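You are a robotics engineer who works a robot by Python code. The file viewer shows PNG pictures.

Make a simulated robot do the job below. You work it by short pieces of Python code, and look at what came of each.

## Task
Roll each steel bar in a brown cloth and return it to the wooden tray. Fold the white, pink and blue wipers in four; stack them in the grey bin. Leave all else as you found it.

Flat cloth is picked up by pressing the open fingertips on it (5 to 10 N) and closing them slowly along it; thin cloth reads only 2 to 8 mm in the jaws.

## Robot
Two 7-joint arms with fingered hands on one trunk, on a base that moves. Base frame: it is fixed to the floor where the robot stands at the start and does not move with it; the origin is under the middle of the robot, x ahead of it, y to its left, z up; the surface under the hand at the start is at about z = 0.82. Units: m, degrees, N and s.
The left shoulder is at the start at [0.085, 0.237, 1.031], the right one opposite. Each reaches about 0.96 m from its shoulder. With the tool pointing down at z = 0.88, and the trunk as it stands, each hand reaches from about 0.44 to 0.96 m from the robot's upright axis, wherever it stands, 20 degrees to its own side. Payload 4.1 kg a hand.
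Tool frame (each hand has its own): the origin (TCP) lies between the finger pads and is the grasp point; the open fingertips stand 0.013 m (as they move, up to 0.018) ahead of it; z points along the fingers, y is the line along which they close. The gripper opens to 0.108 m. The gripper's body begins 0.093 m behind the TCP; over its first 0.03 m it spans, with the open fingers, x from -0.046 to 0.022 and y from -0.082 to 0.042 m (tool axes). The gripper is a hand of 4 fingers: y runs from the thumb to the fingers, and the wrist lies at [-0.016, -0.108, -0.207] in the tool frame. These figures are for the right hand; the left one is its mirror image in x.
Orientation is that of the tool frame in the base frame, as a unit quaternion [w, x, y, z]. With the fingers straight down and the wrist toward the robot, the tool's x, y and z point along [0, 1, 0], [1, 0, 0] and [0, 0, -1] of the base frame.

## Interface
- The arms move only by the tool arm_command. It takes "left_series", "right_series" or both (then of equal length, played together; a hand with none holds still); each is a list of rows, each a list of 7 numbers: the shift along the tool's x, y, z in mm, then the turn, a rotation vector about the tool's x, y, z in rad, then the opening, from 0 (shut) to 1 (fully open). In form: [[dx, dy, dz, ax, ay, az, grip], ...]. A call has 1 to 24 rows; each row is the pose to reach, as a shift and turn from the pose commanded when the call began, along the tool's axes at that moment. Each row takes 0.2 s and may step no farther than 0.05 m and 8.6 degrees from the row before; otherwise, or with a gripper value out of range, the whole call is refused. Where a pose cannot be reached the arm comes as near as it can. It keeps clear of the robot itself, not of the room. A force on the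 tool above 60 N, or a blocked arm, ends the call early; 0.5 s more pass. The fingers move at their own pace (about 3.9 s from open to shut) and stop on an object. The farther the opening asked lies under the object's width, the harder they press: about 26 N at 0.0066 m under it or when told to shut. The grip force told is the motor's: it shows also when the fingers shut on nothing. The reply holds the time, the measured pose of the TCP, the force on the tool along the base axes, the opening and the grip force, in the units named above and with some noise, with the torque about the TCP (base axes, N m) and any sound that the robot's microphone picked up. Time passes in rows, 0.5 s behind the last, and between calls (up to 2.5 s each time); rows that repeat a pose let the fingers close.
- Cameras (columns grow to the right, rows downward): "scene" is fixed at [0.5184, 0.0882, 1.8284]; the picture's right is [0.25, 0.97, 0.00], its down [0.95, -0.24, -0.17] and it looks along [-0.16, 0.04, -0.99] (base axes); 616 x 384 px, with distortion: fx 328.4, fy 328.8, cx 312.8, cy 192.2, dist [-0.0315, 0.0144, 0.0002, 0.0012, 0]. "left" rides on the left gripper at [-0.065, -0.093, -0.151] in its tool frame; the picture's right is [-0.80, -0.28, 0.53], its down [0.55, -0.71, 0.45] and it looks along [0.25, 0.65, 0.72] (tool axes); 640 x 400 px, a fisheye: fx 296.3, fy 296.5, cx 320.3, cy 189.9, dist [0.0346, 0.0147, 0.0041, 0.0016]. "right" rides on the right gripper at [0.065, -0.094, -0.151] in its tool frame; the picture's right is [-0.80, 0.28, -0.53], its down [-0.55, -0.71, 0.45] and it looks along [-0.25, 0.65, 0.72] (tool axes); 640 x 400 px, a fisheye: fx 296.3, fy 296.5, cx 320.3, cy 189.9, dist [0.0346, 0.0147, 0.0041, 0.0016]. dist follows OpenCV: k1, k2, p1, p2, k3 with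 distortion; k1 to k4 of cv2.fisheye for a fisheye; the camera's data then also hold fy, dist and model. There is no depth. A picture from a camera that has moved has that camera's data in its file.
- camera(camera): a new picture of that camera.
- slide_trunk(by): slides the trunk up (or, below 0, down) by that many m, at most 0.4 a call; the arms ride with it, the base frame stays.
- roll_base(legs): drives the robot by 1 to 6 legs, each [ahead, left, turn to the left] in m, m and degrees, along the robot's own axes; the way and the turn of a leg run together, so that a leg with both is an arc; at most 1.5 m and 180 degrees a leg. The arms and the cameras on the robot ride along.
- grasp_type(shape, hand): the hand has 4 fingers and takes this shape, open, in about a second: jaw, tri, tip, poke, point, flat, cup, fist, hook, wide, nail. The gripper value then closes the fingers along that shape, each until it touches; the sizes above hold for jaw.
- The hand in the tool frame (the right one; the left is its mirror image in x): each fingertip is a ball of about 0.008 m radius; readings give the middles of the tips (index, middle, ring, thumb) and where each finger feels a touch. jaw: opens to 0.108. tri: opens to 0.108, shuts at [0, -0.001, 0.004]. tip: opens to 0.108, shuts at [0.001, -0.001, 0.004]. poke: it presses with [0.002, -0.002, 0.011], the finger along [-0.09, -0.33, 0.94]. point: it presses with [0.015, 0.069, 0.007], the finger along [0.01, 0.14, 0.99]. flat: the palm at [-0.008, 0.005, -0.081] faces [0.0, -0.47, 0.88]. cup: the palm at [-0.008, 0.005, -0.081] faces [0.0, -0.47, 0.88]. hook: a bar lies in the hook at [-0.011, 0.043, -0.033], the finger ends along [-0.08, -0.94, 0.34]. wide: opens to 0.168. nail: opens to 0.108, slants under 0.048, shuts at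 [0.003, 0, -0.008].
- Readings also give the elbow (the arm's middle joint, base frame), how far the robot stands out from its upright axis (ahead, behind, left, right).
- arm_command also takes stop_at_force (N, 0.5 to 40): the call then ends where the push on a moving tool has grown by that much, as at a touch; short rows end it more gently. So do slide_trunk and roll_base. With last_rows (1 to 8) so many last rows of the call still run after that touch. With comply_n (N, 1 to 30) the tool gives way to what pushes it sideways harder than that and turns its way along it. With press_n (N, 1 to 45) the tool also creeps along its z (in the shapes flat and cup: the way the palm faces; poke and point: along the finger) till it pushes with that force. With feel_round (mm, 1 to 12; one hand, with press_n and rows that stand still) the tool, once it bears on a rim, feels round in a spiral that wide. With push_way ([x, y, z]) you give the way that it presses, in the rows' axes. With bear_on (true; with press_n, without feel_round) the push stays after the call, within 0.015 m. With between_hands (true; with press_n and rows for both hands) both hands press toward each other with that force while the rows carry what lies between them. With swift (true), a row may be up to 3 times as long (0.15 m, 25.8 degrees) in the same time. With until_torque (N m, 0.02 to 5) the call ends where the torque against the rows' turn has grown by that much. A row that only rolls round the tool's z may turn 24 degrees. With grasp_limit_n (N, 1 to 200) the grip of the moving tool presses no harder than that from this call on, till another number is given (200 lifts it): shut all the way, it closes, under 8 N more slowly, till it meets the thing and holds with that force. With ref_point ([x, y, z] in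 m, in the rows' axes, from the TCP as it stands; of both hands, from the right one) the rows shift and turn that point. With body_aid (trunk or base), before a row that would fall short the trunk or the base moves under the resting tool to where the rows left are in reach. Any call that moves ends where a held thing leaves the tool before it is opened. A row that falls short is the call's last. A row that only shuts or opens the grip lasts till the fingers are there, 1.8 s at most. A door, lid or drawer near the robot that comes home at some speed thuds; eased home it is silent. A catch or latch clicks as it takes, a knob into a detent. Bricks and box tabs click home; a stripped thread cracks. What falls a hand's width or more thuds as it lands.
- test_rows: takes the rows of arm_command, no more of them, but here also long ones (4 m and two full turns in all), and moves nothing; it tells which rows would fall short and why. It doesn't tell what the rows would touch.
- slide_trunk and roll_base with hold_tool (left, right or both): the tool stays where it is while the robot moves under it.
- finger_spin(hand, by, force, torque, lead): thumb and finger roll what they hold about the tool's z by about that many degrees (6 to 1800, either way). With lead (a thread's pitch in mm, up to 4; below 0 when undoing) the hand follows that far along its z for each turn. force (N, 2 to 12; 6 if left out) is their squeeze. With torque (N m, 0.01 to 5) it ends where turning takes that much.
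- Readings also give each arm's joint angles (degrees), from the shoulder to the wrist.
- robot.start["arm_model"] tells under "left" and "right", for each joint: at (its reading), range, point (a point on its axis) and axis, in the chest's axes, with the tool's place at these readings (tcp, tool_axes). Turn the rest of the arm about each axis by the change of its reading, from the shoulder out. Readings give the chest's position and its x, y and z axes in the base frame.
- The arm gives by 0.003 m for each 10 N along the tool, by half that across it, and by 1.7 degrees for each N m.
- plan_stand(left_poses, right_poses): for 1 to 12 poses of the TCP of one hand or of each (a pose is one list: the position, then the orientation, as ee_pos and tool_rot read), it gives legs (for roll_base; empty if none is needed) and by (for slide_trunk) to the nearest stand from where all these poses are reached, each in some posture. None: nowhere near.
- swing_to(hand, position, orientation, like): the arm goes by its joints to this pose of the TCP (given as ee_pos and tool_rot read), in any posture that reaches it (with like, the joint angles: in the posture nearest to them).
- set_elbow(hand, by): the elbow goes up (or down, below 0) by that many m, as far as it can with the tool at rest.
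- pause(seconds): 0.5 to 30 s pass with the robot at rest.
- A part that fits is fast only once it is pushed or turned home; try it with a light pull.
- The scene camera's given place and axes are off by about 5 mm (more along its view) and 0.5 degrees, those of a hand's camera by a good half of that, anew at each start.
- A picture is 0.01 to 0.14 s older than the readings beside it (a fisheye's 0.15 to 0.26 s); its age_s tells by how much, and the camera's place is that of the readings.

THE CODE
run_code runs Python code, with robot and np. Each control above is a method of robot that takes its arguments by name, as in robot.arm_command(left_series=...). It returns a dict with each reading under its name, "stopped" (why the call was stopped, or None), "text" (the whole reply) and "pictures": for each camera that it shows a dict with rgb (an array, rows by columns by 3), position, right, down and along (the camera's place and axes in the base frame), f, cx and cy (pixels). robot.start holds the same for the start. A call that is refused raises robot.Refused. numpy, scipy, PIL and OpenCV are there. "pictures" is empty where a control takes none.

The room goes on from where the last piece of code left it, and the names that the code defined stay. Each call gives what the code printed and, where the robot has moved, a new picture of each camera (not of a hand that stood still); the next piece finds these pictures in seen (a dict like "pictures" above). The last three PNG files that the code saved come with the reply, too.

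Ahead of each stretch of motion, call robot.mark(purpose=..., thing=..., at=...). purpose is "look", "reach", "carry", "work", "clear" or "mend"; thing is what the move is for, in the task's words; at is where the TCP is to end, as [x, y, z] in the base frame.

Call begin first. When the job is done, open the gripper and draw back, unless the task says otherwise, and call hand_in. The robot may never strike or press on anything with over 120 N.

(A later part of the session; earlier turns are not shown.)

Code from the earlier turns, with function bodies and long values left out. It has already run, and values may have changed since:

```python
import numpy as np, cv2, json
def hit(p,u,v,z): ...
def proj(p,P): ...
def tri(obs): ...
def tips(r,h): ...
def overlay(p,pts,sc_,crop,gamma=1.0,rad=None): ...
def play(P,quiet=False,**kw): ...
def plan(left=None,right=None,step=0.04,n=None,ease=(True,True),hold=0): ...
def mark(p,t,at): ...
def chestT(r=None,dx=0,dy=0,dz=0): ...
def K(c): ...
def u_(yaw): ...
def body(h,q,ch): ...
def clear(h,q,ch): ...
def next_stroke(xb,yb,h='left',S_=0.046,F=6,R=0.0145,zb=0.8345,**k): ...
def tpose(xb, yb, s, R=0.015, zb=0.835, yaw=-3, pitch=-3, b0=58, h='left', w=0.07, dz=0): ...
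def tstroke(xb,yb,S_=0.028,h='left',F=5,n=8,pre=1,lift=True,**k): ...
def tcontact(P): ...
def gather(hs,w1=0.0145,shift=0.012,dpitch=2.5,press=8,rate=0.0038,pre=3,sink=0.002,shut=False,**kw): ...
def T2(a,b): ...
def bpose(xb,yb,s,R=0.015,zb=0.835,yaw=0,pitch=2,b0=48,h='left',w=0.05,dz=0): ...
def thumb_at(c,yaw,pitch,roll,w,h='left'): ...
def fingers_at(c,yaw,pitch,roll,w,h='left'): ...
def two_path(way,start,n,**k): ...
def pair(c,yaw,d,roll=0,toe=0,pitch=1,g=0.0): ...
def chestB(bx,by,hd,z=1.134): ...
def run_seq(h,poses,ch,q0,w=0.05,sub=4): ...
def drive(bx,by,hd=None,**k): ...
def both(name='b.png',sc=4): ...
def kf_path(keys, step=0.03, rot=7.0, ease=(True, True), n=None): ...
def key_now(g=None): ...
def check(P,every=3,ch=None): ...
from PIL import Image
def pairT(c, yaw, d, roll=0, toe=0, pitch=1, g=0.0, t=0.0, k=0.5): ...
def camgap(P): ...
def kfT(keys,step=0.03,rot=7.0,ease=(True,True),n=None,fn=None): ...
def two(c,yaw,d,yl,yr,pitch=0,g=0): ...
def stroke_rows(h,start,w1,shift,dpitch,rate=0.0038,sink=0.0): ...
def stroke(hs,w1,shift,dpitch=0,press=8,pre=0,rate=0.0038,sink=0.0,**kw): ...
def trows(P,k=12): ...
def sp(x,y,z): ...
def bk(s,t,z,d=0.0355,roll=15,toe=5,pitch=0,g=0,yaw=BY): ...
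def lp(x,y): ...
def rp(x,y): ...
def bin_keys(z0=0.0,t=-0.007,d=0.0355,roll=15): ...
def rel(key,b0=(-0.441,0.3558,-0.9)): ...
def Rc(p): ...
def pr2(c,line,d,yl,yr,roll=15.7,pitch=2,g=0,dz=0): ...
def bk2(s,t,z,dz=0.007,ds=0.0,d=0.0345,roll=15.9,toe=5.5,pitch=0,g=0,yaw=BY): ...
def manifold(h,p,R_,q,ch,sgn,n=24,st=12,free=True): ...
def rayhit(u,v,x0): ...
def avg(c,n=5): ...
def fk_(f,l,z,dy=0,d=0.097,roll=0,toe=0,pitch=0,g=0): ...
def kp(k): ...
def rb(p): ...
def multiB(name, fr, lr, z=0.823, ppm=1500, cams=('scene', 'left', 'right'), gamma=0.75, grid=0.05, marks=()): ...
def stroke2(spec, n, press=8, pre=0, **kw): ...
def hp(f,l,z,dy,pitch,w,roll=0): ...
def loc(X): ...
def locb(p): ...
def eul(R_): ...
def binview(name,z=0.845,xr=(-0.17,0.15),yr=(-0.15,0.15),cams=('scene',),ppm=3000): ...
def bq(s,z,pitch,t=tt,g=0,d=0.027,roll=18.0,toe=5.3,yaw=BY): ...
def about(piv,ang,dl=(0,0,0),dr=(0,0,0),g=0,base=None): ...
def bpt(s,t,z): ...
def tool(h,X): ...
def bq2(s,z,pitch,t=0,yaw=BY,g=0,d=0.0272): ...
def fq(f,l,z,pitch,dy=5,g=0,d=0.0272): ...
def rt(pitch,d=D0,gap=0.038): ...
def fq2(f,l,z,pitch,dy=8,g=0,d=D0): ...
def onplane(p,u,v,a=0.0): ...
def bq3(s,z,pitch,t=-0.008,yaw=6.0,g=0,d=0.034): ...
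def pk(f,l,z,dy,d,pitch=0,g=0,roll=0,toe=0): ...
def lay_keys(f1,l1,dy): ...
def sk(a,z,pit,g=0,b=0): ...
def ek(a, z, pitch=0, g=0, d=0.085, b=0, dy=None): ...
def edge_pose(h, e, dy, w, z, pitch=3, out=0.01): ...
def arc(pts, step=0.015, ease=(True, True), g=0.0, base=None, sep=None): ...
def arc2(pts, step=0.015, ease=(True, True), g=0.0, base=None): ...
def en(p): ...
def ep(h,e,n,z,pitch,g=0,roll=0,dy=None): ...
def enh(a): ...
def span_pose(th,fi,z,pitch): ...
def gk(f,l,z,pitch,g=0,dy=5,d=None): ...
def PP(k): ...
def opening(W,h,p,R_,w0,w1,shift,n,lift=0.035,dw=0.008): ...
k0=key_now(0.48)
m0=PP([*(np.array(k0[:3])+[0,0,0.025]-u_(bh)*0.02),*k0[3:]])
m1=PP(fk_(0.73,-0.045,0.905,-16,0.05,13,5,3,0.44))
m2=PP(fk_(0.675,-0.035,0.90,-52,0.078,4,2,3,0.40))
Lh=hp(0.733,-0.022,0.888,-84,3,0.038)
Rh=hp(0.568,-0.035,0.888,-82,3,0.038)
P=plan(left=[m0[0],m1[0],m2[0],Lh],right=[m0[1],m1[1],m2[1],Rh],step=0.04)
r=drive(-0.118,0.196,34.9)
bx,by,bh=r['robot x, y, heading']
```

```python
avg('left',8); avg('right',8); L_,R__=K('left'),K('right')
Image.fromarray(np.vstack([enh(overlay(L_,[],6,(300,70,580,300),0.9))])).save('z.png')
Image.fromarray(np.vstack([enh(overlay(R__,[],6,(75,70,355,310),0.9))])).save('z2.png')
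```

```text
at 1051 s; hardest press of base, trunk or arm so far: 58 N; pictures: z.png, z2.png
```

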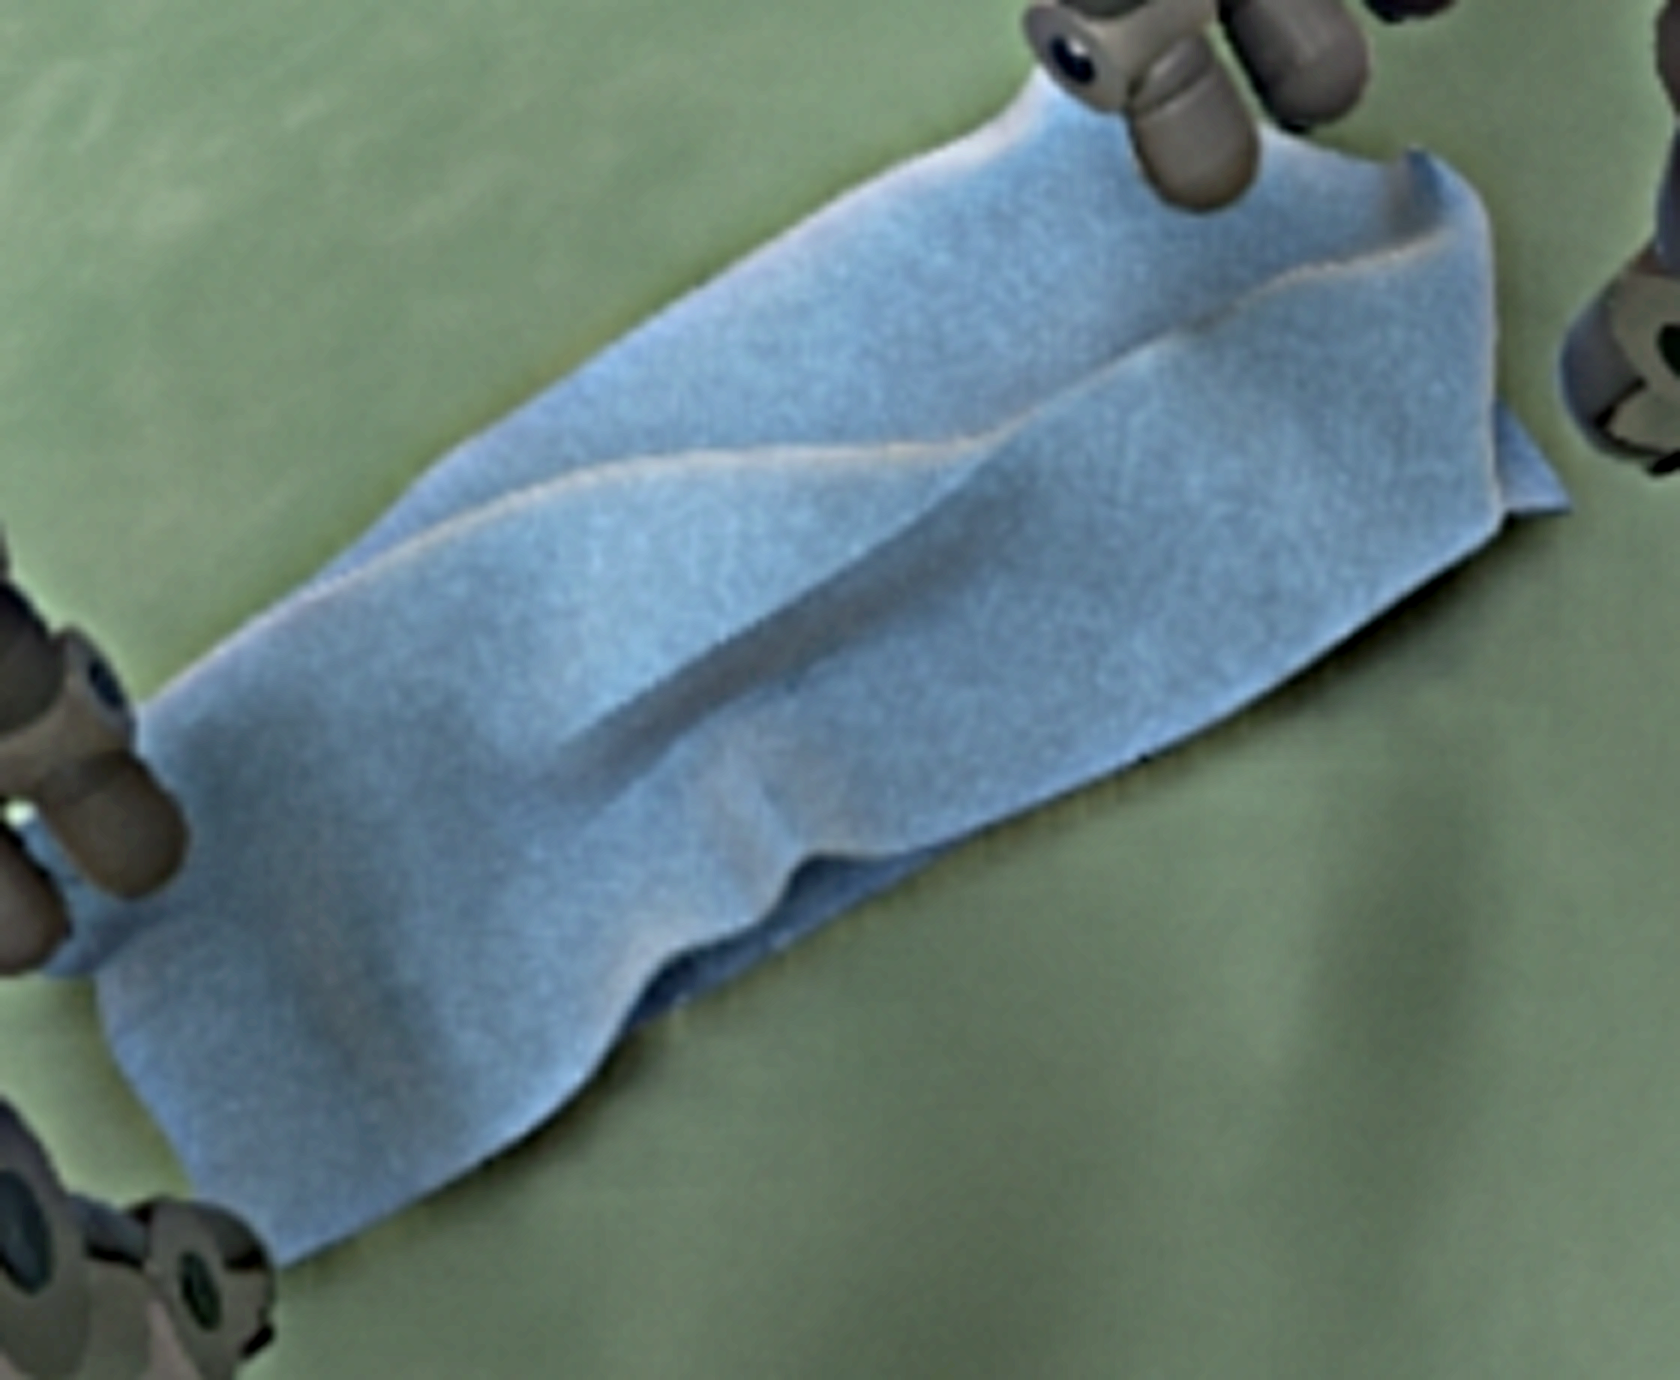

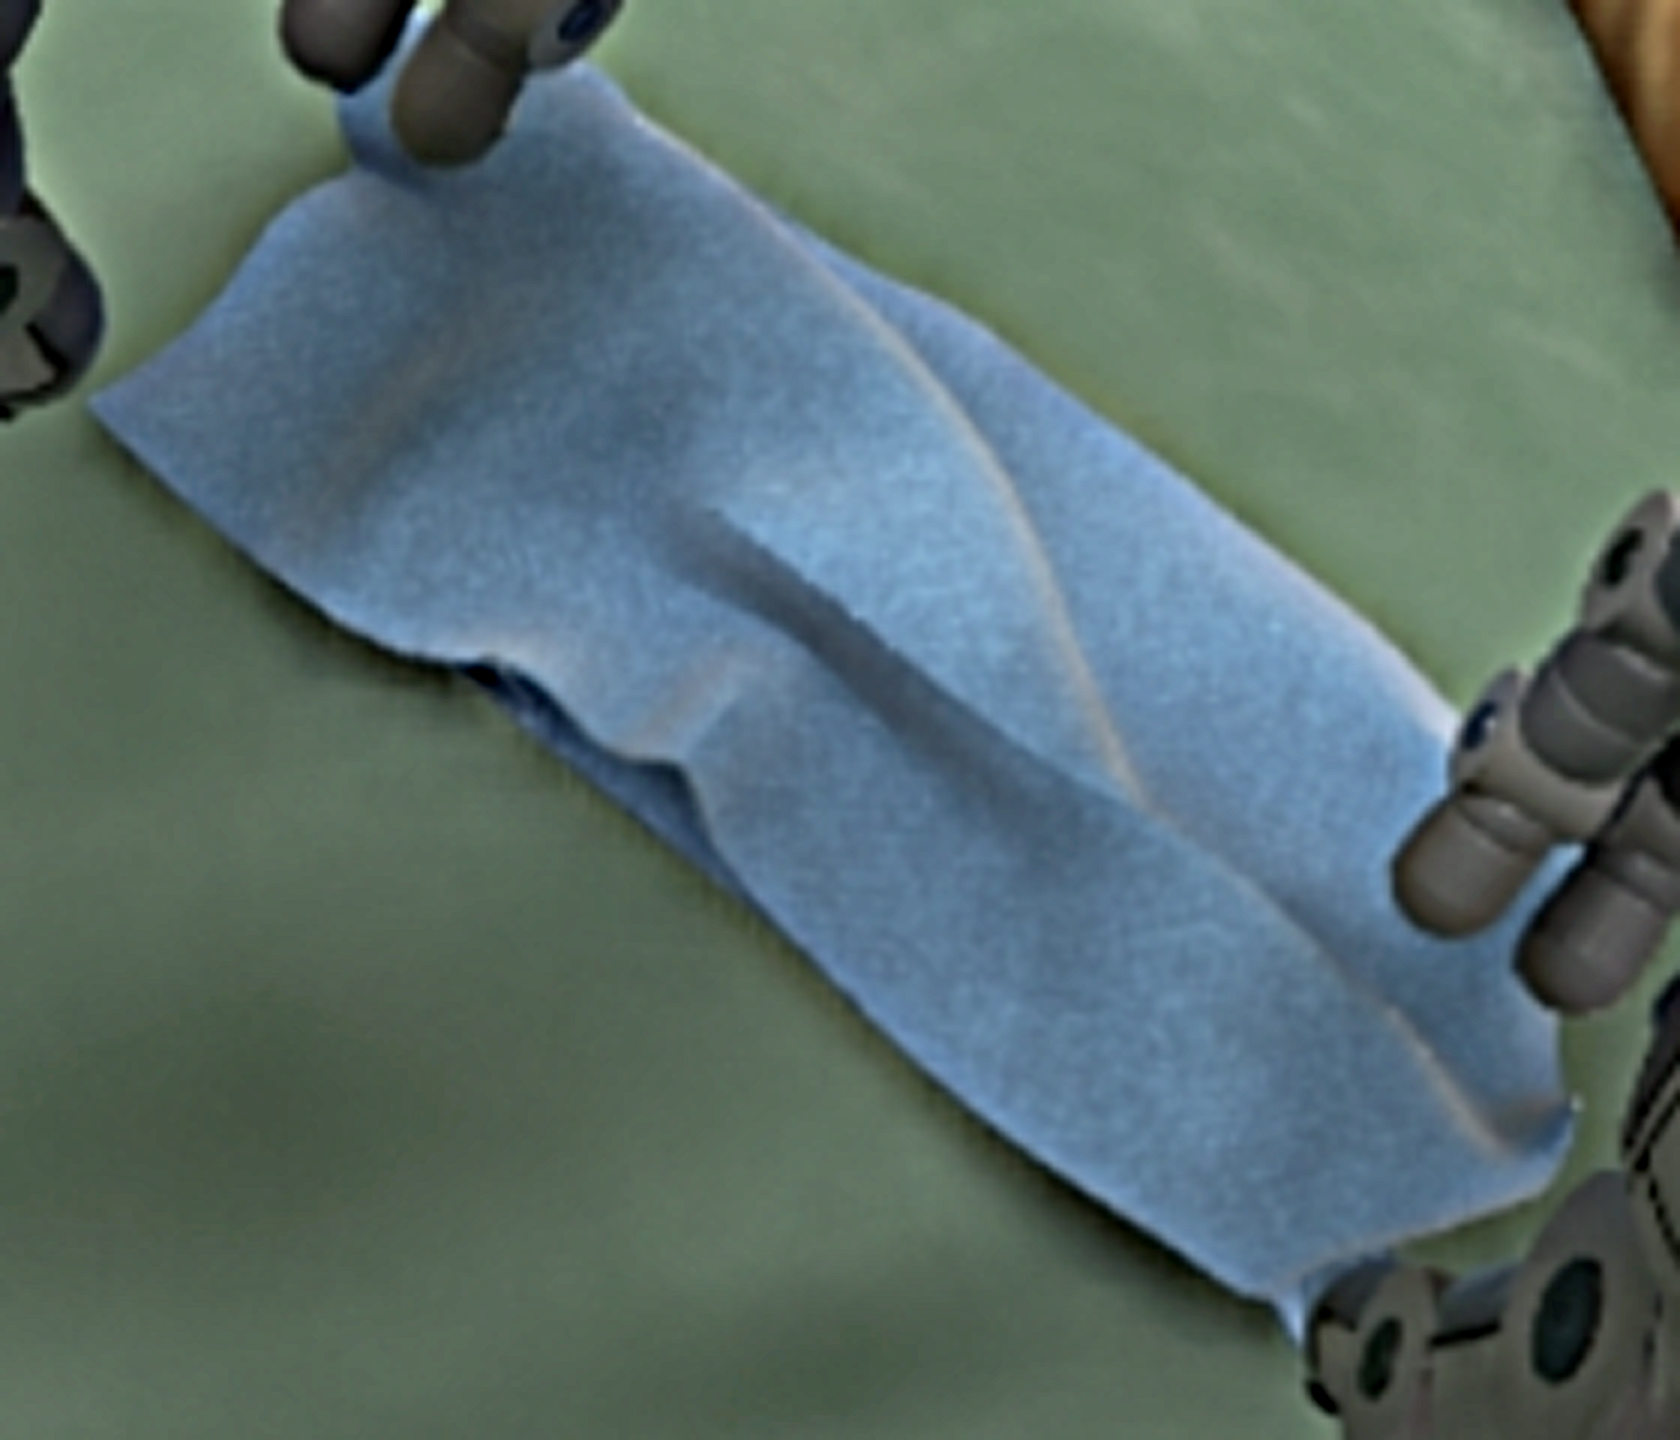

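```python
lz=lambda x,y:(300+x/6-0.42,70+y/6-0.42); rz=lambda x,y:(75+x/6-0.42,70+y/6-0.42)
for nm,a,b in [('apex',(1503,517),(1272,1300)),('rim end',(1420,150),(1578,1100)),('rim',(1485,215),(1545,1190)),('A',(275,1272),(90,403)),('wave',(815,856),(682,765)),('wave2',(680,950),(490,660)),('Y',(985,440),(1150,808)),('foot',(100,975),(365,170))]:
    X,e=tri([(L_,*lz(*a)),(R__,*rz(*b))]); print(nm,rb(X),e)
for z in (0.823,0.83): print('tip',rb(hit(L_,*lz(1570,510),z)),proj(R__,hit(L_,*lz(1570,510),z)).round(1),rb(hit(L_,*lz(1500,402),z)))
Image.fromarray(np.hstack([enh(overlay(L_,[],14,(515,110,575,180),0.8)),enh(overlay(R__,[],14,(255,250,325,320),0.8))])).save('z.png')
```

```text
apex [ 0.558 -0.039  0.828] [0.0006, 0.0006]
rim end [ 0.537 -0.083  0.846] [0.0001, 0.0001]
rim [ 0.53  -0.077  0.834] [0.0006, 0.0006]
A [ 0.728 -0.006  0.871] [0.0002, 0.0002]
wave [ 0.658 -0.035  0.848] [0.0, 0.0]
wave2 [ 0.673 -0.013  0.881] [0.0012, 0.0012]
Y [ 0.61  -0.086  0.835] [0.0008, 0.0008]
foot [ 0.761 -0.081  0.832] [0.0001, 0.0001]
tip [ 0.547 -0.038  0.823] [[293.6 295.1]] [ 0.544 -0.057  0.823]
tip [ 0.551 -0.034  0.83 ] [[292.5 294.4]] [ 0.548 -0.053  0.83 ]
at 1051 s; hardest press of base, trunk or arm so far: 58 N; pictures: z.png
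```

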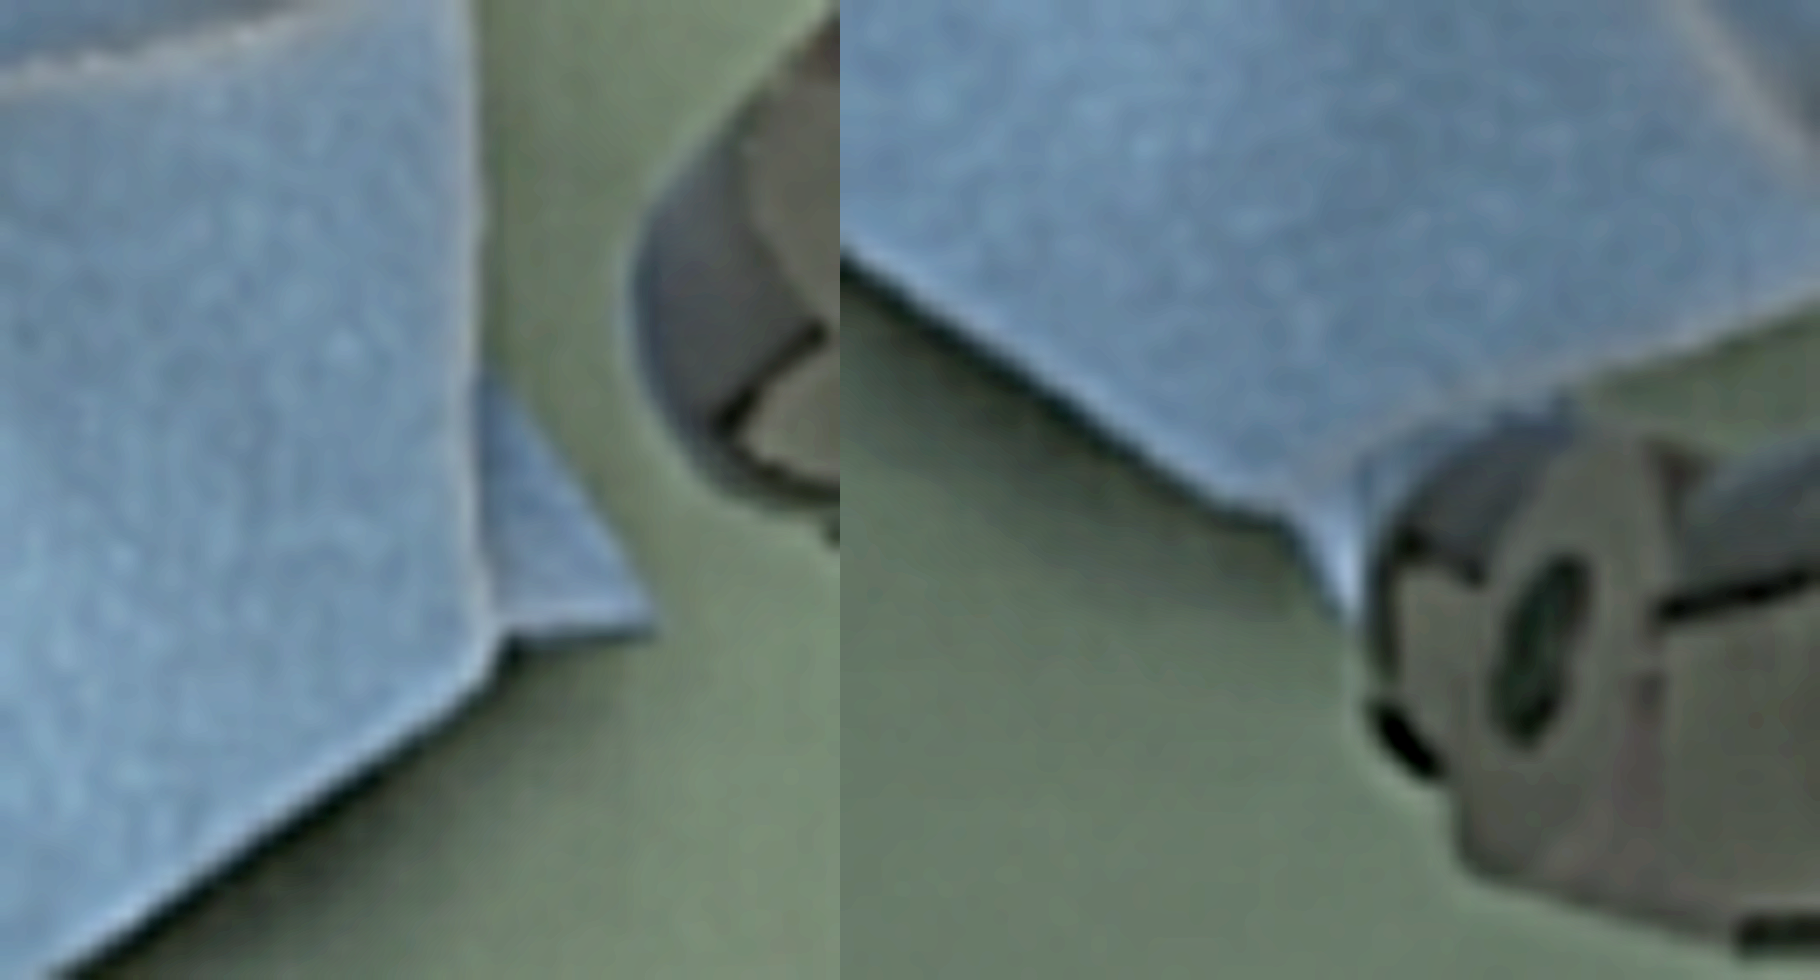

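```python
names=['sync','show','ori','u_','plan','play','mark','tips','gather','stroke2','pair','PP','key_now','kf_path','camgap','check','trows','clear','drive','hp','edge_pose','span_pose','opening','gk','fk_','fq2','bk','bq3','rt','arc2','ep','en','rb','locb','bpt','eul','both','avg','K','multiB','binview','overlay','enh','tri','hit','proj']
both('b.png')
avg('scene',5)
multiB('o.png',(0.45,0.9),(-0.3,0.2),z=0.825,ppm=1300)
Image.fromarray(overlay(K('scene'),[],2,(0,0,616,384),0.8)).save('s.png')
```

```text
at 1051 s; hardest press of base, trunk or arm so far: 58 N; pictures: b.png, o.png, s.png
```

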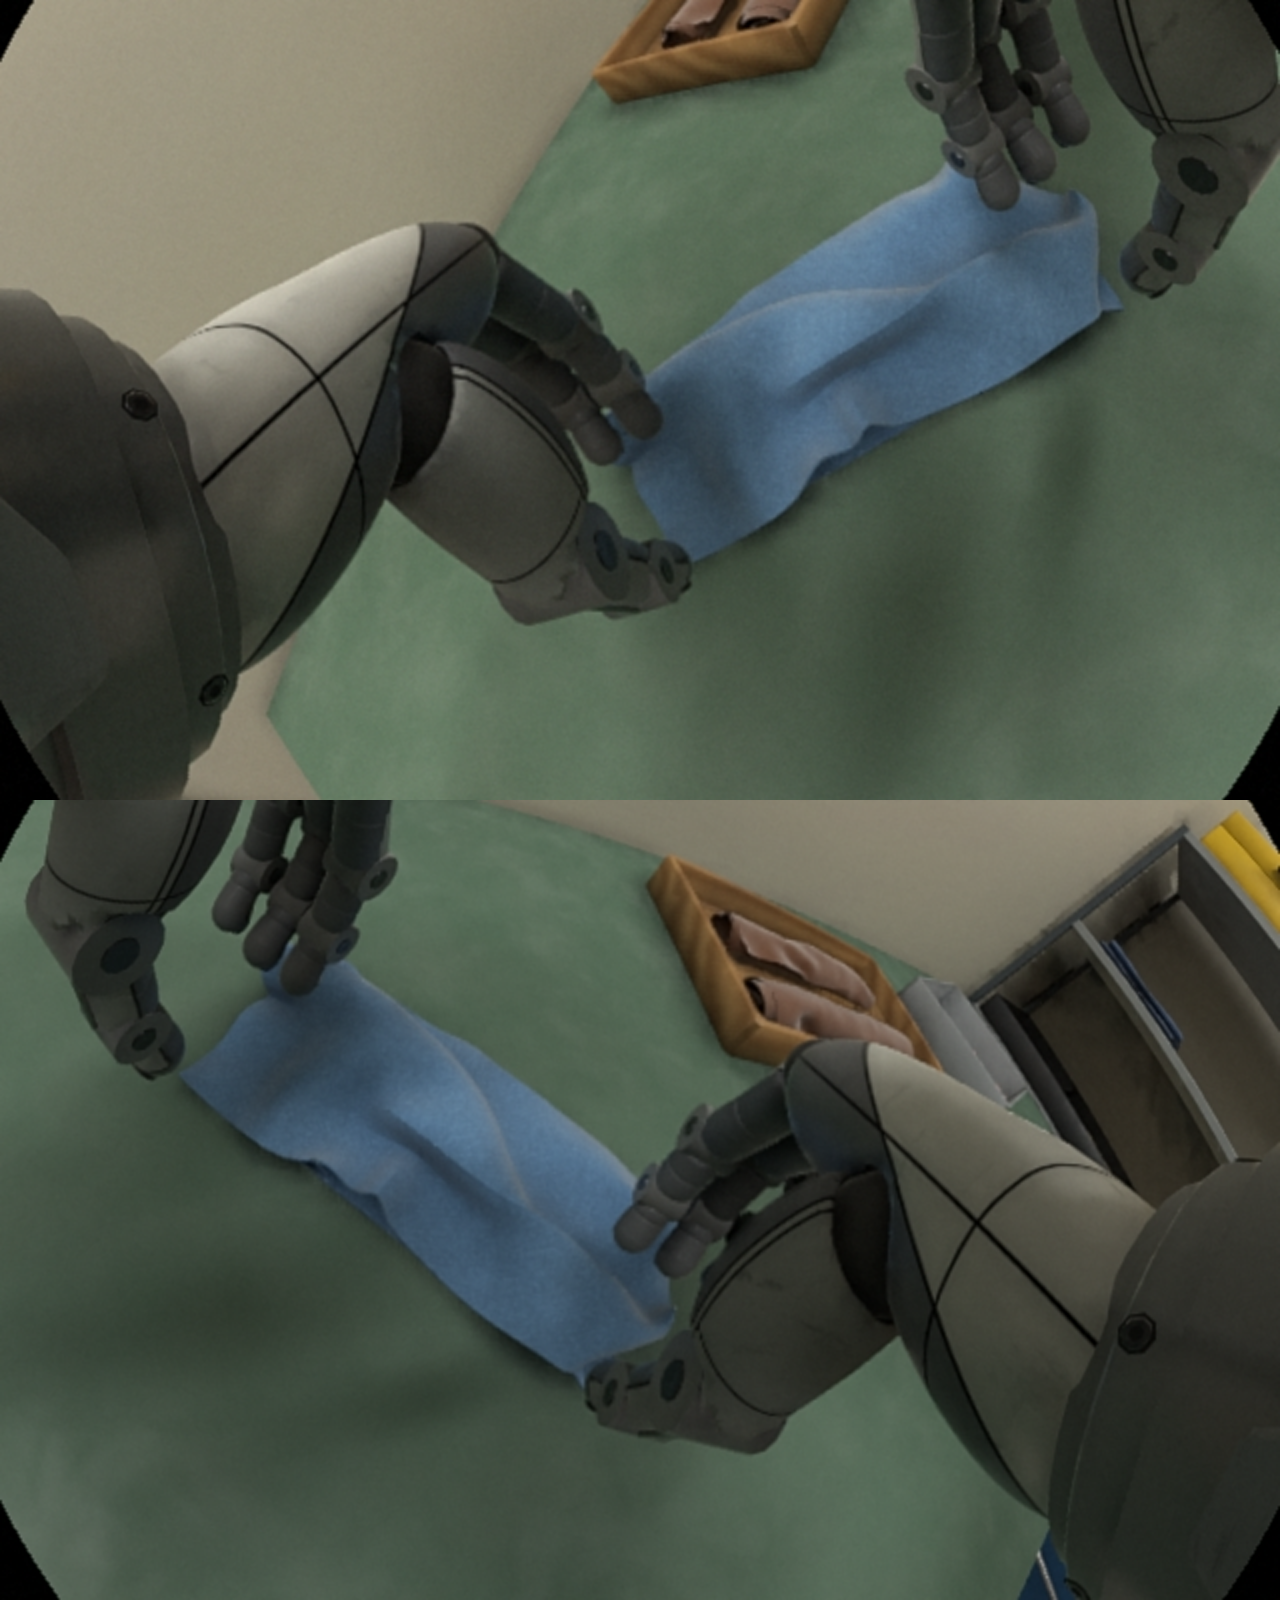

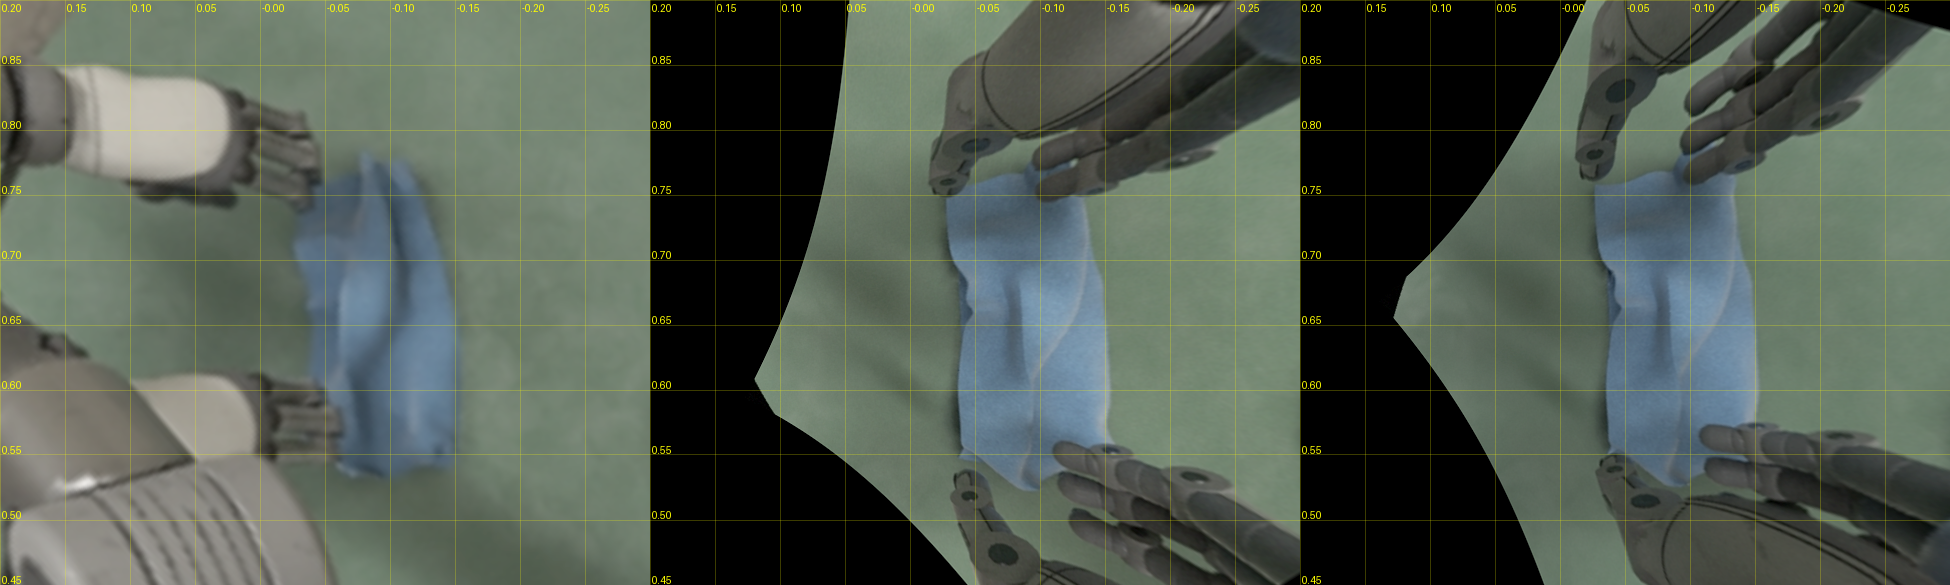

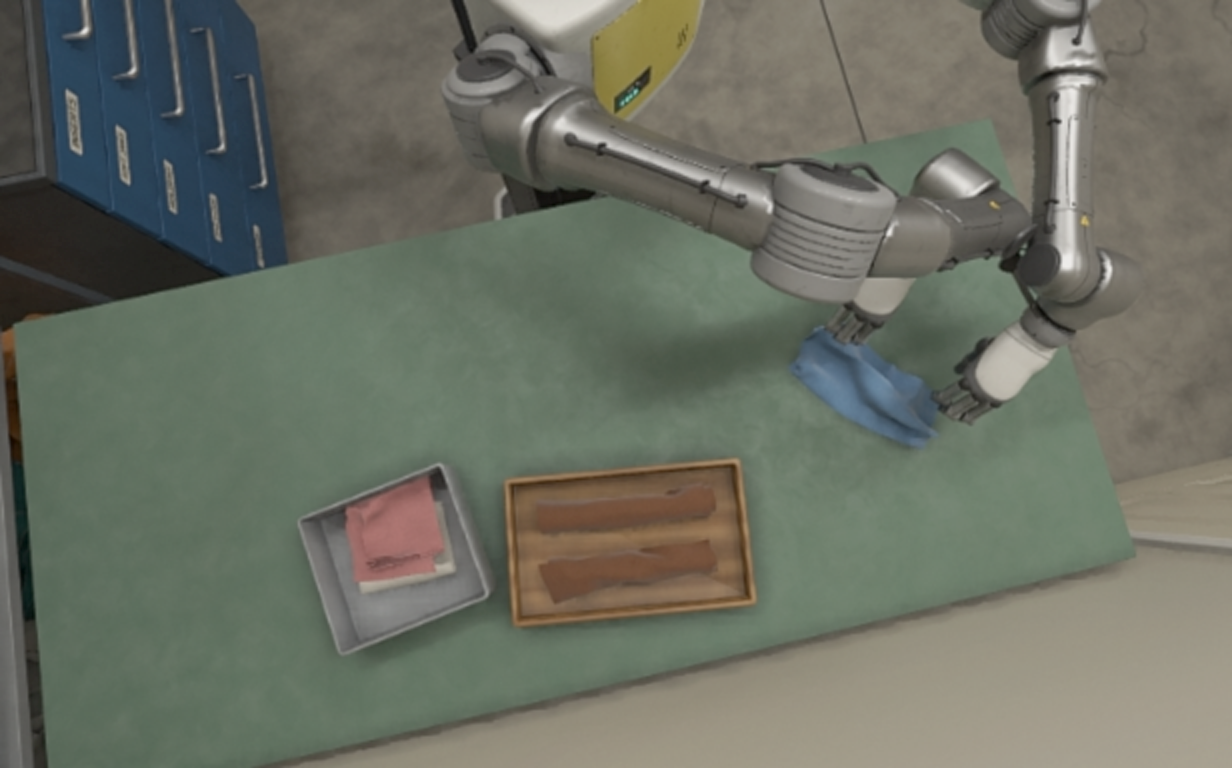

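```python
for c in ['left','right']: avg(c,8)
a=enh(overlay(K('left'),[],7,(440,60,590,200),0.9))
b=enh(overlay(K('right'),[],7,(220,180,370,320),0.9))
Image.fromarray(np.hstack([a,b])).save('z1.png')
a=enh(overlay(K('left'),[],7,(290,160,460,300),0.9))
b=enh(overlay(K('right'),[],7,(70,60,220,200),0.9))
Image.fromarray(np.hstack([a,b])).save('z2.png')
Image.fromarray(enh(overlay(K('scene'),[],12,(385,150,485,235),0.9))).save('z3.png')
```

```text
at 1051 s; hardest press of base, trunk or arm so far: 58 N; pictures: z3.png
```

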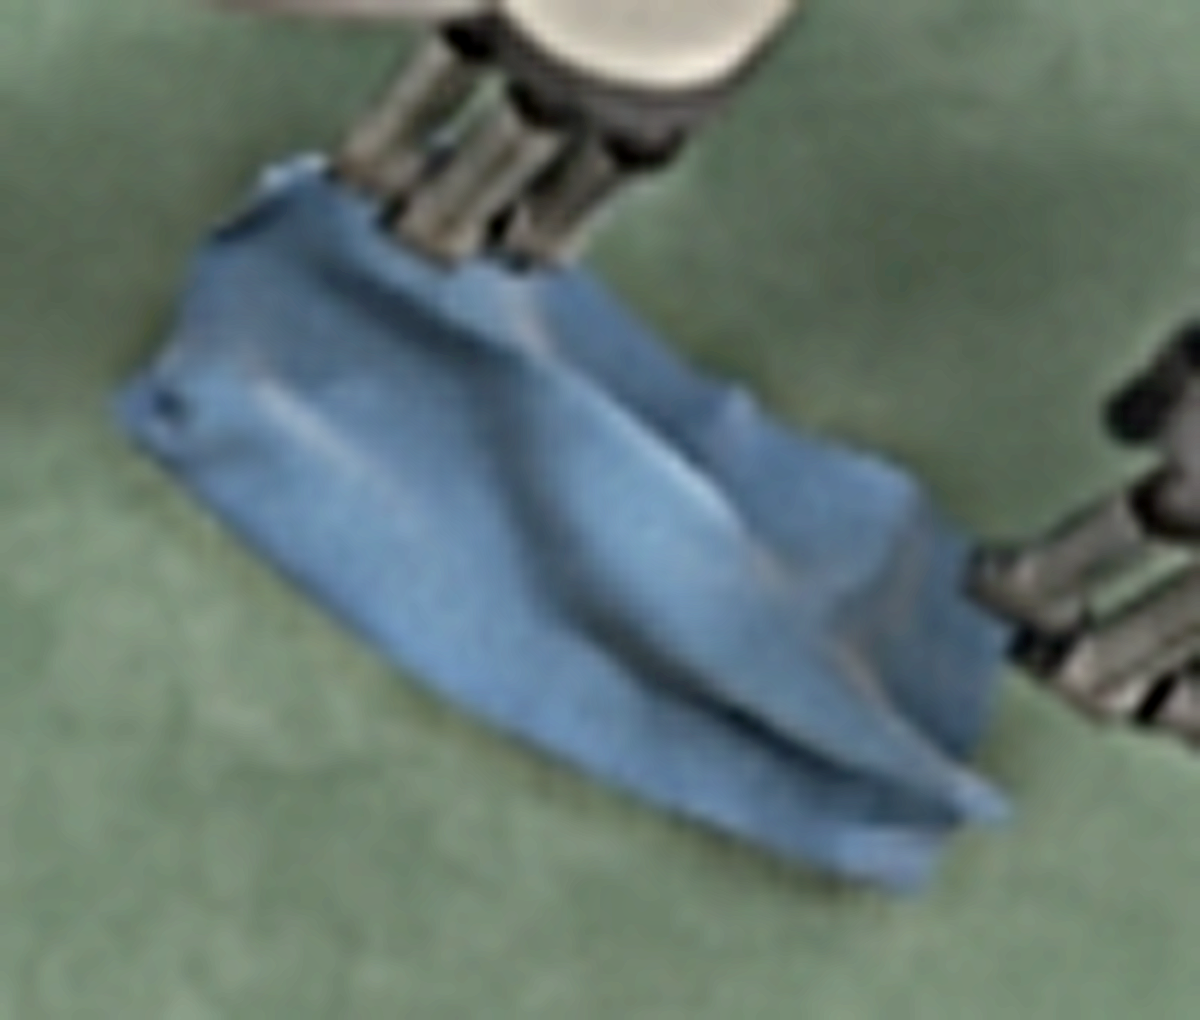

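```python
a=enh(overlay(K('left'),[],6,(440,60,590,200),0.9))
b=enh(overlay(K('right'),[],6,(220,180,370,320),0.9))
Image.fromarray(np.hstack([a,b])).save('za.png')
a=enh(overlay(K('left'),[],6,(290,160,460,300),0.9))
b=enh(overlay(K('right'),[],6,(70,60,220,200),0.9))
Image.fromarray(np.hstack([a,b])).save('zb.png')
```

```text
at 1051 s; hardest press of base, trunk or arm so far: 58 N; pictures: za.png, zb.png
```

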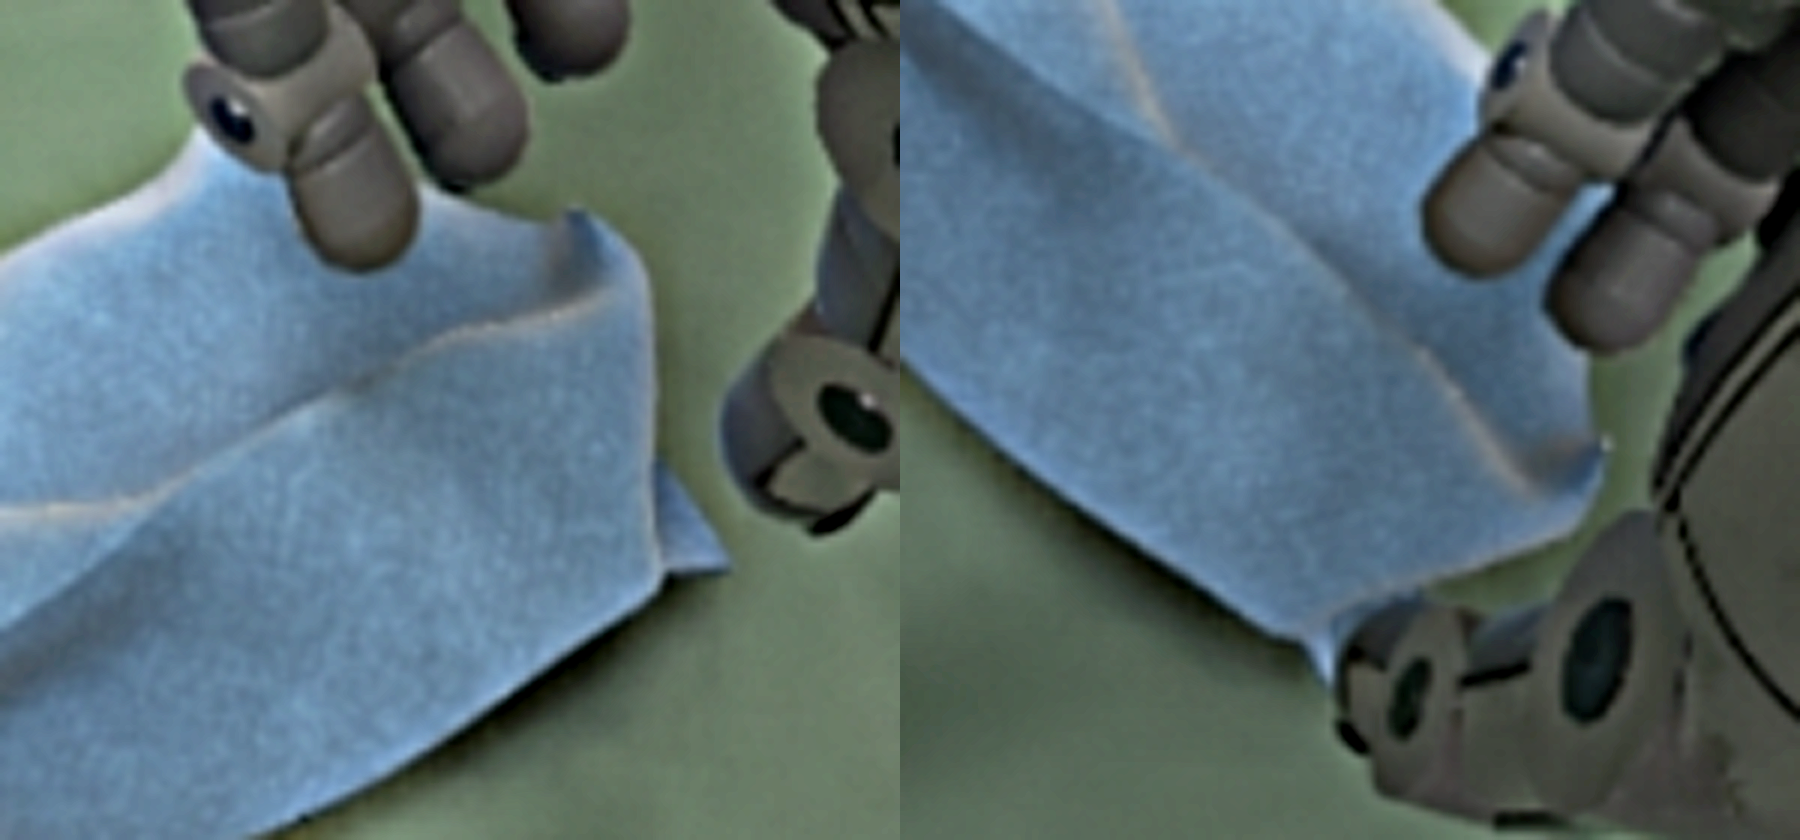

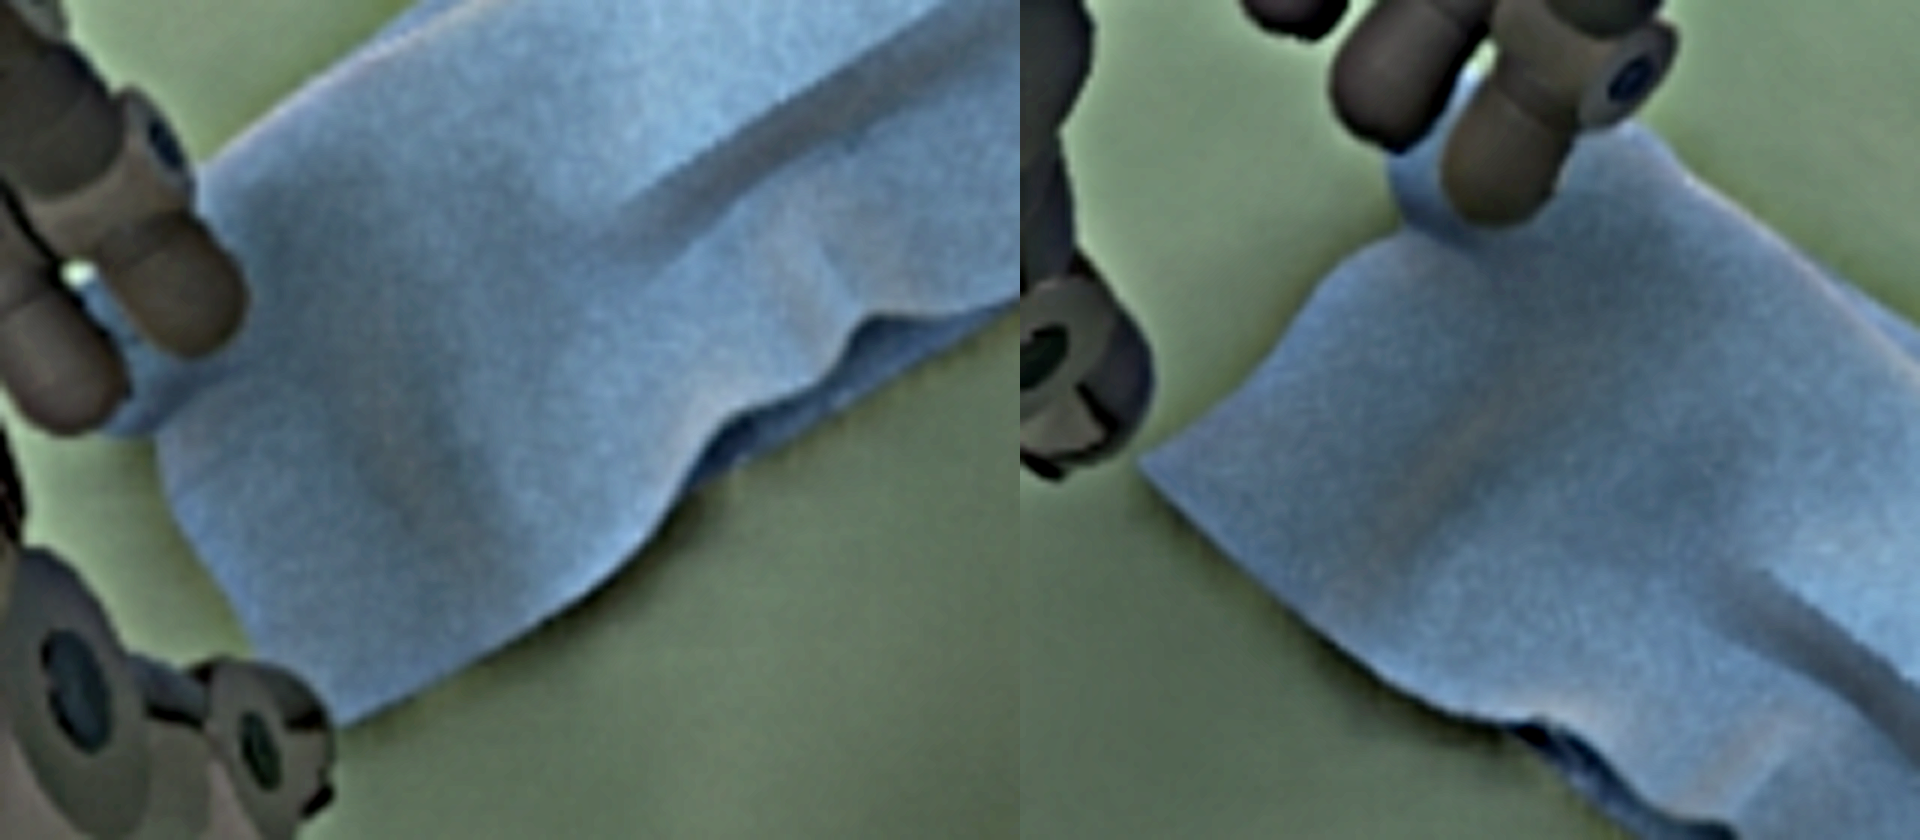

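```python
ps,pl,pr=K('scene'),K('left'),K('right')
print([rb(p['position']) for p in (ps,pl,pr)])
def sc(x,y): return (385+x/12-0.5,150+y/12-0.5)
crest_s=[sc(*q) for q in [(330,240),(430,300),(510,360),(530,450),(560,560),(640,630),(740,700),(850,760),(960,805)]]
crest_l=[(x/2,y/2) for x,y in [(1080,222),(1030,232),(985,255),(930,285),(880,291),(820,293),(770,303),(720,327),(680,355),(650,380)]]
def curve(p,pts,z): return np.array([rb(hit(p,u,v,z)) for u,v in pts])
for f in (0.56,0.58,0.60,0.63,0.66,0.69,0.72,0.74):
    best=None
    for z in np.arange(0.822,0.87,0.001):
        a=curve(ps,crest_s,z); b=curve(pl,crest_l,z)
        la=np.interp(f,a[:,0],a[:,1]); lb=np.interp(f,b[:,0],b[:,1])
        if best is None or abs(la-lb)<best[0]: best=(abs(la-lb),z,la)
    print(f,np.round(best,3))
print(curve(ps,[sc(*q) for q in [(120,410),(250,540),(450,700),(650,800),(800,865),(920,885)]],0.826))
```

```text
[array([ 0.46 , -0.457,  1.827]), array([0.656, 0.07 , 1.035]), array([0.623, 0.068, 1.036])]
0.56 [ 0.     0.839 -0.08 ]
0.58 [ 0.     0.843 -0.079]
0.6 [ 0.001  0.845 -0.077]
0.63 [ 0.     0.841 -0.093]
0.66 [ 0.001  0.843 -0.109]
0.69 [ 0.001  0.849 -0.112]
0.72 [ 0.     0.85  -0.108]
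0.74 [ 0.     0.851 -0.104]
[[ 0.543 -0.147  0.826]
 [ 0.59  -0.152  0.826]
 [ 0.655 -0.151  0.826]
 [ 0.71  -0.138  0.826]
 [ 0.749 -0.126  0.826]
 [ 0.776 -0.11   0.826]]
at 1051 s; hardest press of base, trunk or arm so far: 58 N; pictures: none, as the robot has not moved
```

```python
WL=[hp(0.733,-0.075,0.886,-84,3,0.037),hp(0.733,-0.100,0.868,-85,3,0.037),hp(0.733,-0.103,0.843,-85,3,0.037)]
WR=[hp(0.569,-0.066,0.884,-83,3,0.037),hp(0.569,-0.079,0.864,-84,3,0.037),hp(0.569,-0.081,0.8375,-84,3,0.037)]
P=plan(left=WL,right=WR,step=0.018)
print(len(P['left']),camgap(P)); check(P)
mark('mend','blue wiper',WL[-1][0])
r=play(P)
for h in ('left','right'): print(h,[rb(t).tolist() for t in tips(r,h)])
both('b.png')
```

```text
8 0.03824667752816094
left err 0.0000 margin [(41, 7), (42, 3), (41, 3)] clear 0.147 [ 79.  19. -67.  61. 102. -55. -37.]
right err 0.0000 margin [(26, 5), (26, 5), (26, 5)] clear 0.141 [ 105.   23. -116.   83.  -82.   89.  -23.]
!! off left [-0.0099  0.0144  0.0386]
!! off right [-0.0014  0.0019  0.0253]
t 1054.2 stopped: None | base [-0.1195, 0.1961, 35.3] chest z 1.1326
  left [0.5283, 0.5501, 0.8816] yaw/pitch/roll [-49.   3.  -0.] F [-1.1, 1.9, 2.0] T [-0.19, -0.11, -0.01] w 0.0377 gf 0.0 elb [0.146, 0.635, 1.2219] q [101.7, 21.0, -107.5, 57.3, 155.9, -41.0, -57.7]
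  right [0.3903, 0.4608, 0.8628] yaw/pitch/roll [-48.5   2.7  -0.2] F [-1.2, -0.8, -0.7] T [0.02, -0.2, 0.14] w 0.0368 gf 0.1 elb [0.368, 0.292, 1.281] q [111.0, 22.4, -120.1, 84.2, -76.4, 85.9, -24.8]
  * left hand out of reach, approached as far as the arm can row 5 (row 5: the arm would meet the other arm; short by 0.012 m and 0.0 degrees)
  * left joints allow a turn about the tool's z of [20.0, 0.0]
  * right joints allow a turn about the tool's z of [0.0, -220.0]
  * hardest press of base, trunk or arm so far 58 N
  * stops so far 1
left [[0.727, -0.113, 0.88], [0.745, -0.111, 0.879], [0.763, -0.108, 0.883], [0.732, -0.059, 0.877]]
right [[0.581, -0.104, 0.859], [0.562, -0.106, 0.86], [0.543, -0.108, 0.864], [0.564, -0.052, 0.86]]
at 1054 s; hardest press of base, trunk or arm so far: 58 N; pictures: scene, right, left, b.png
```

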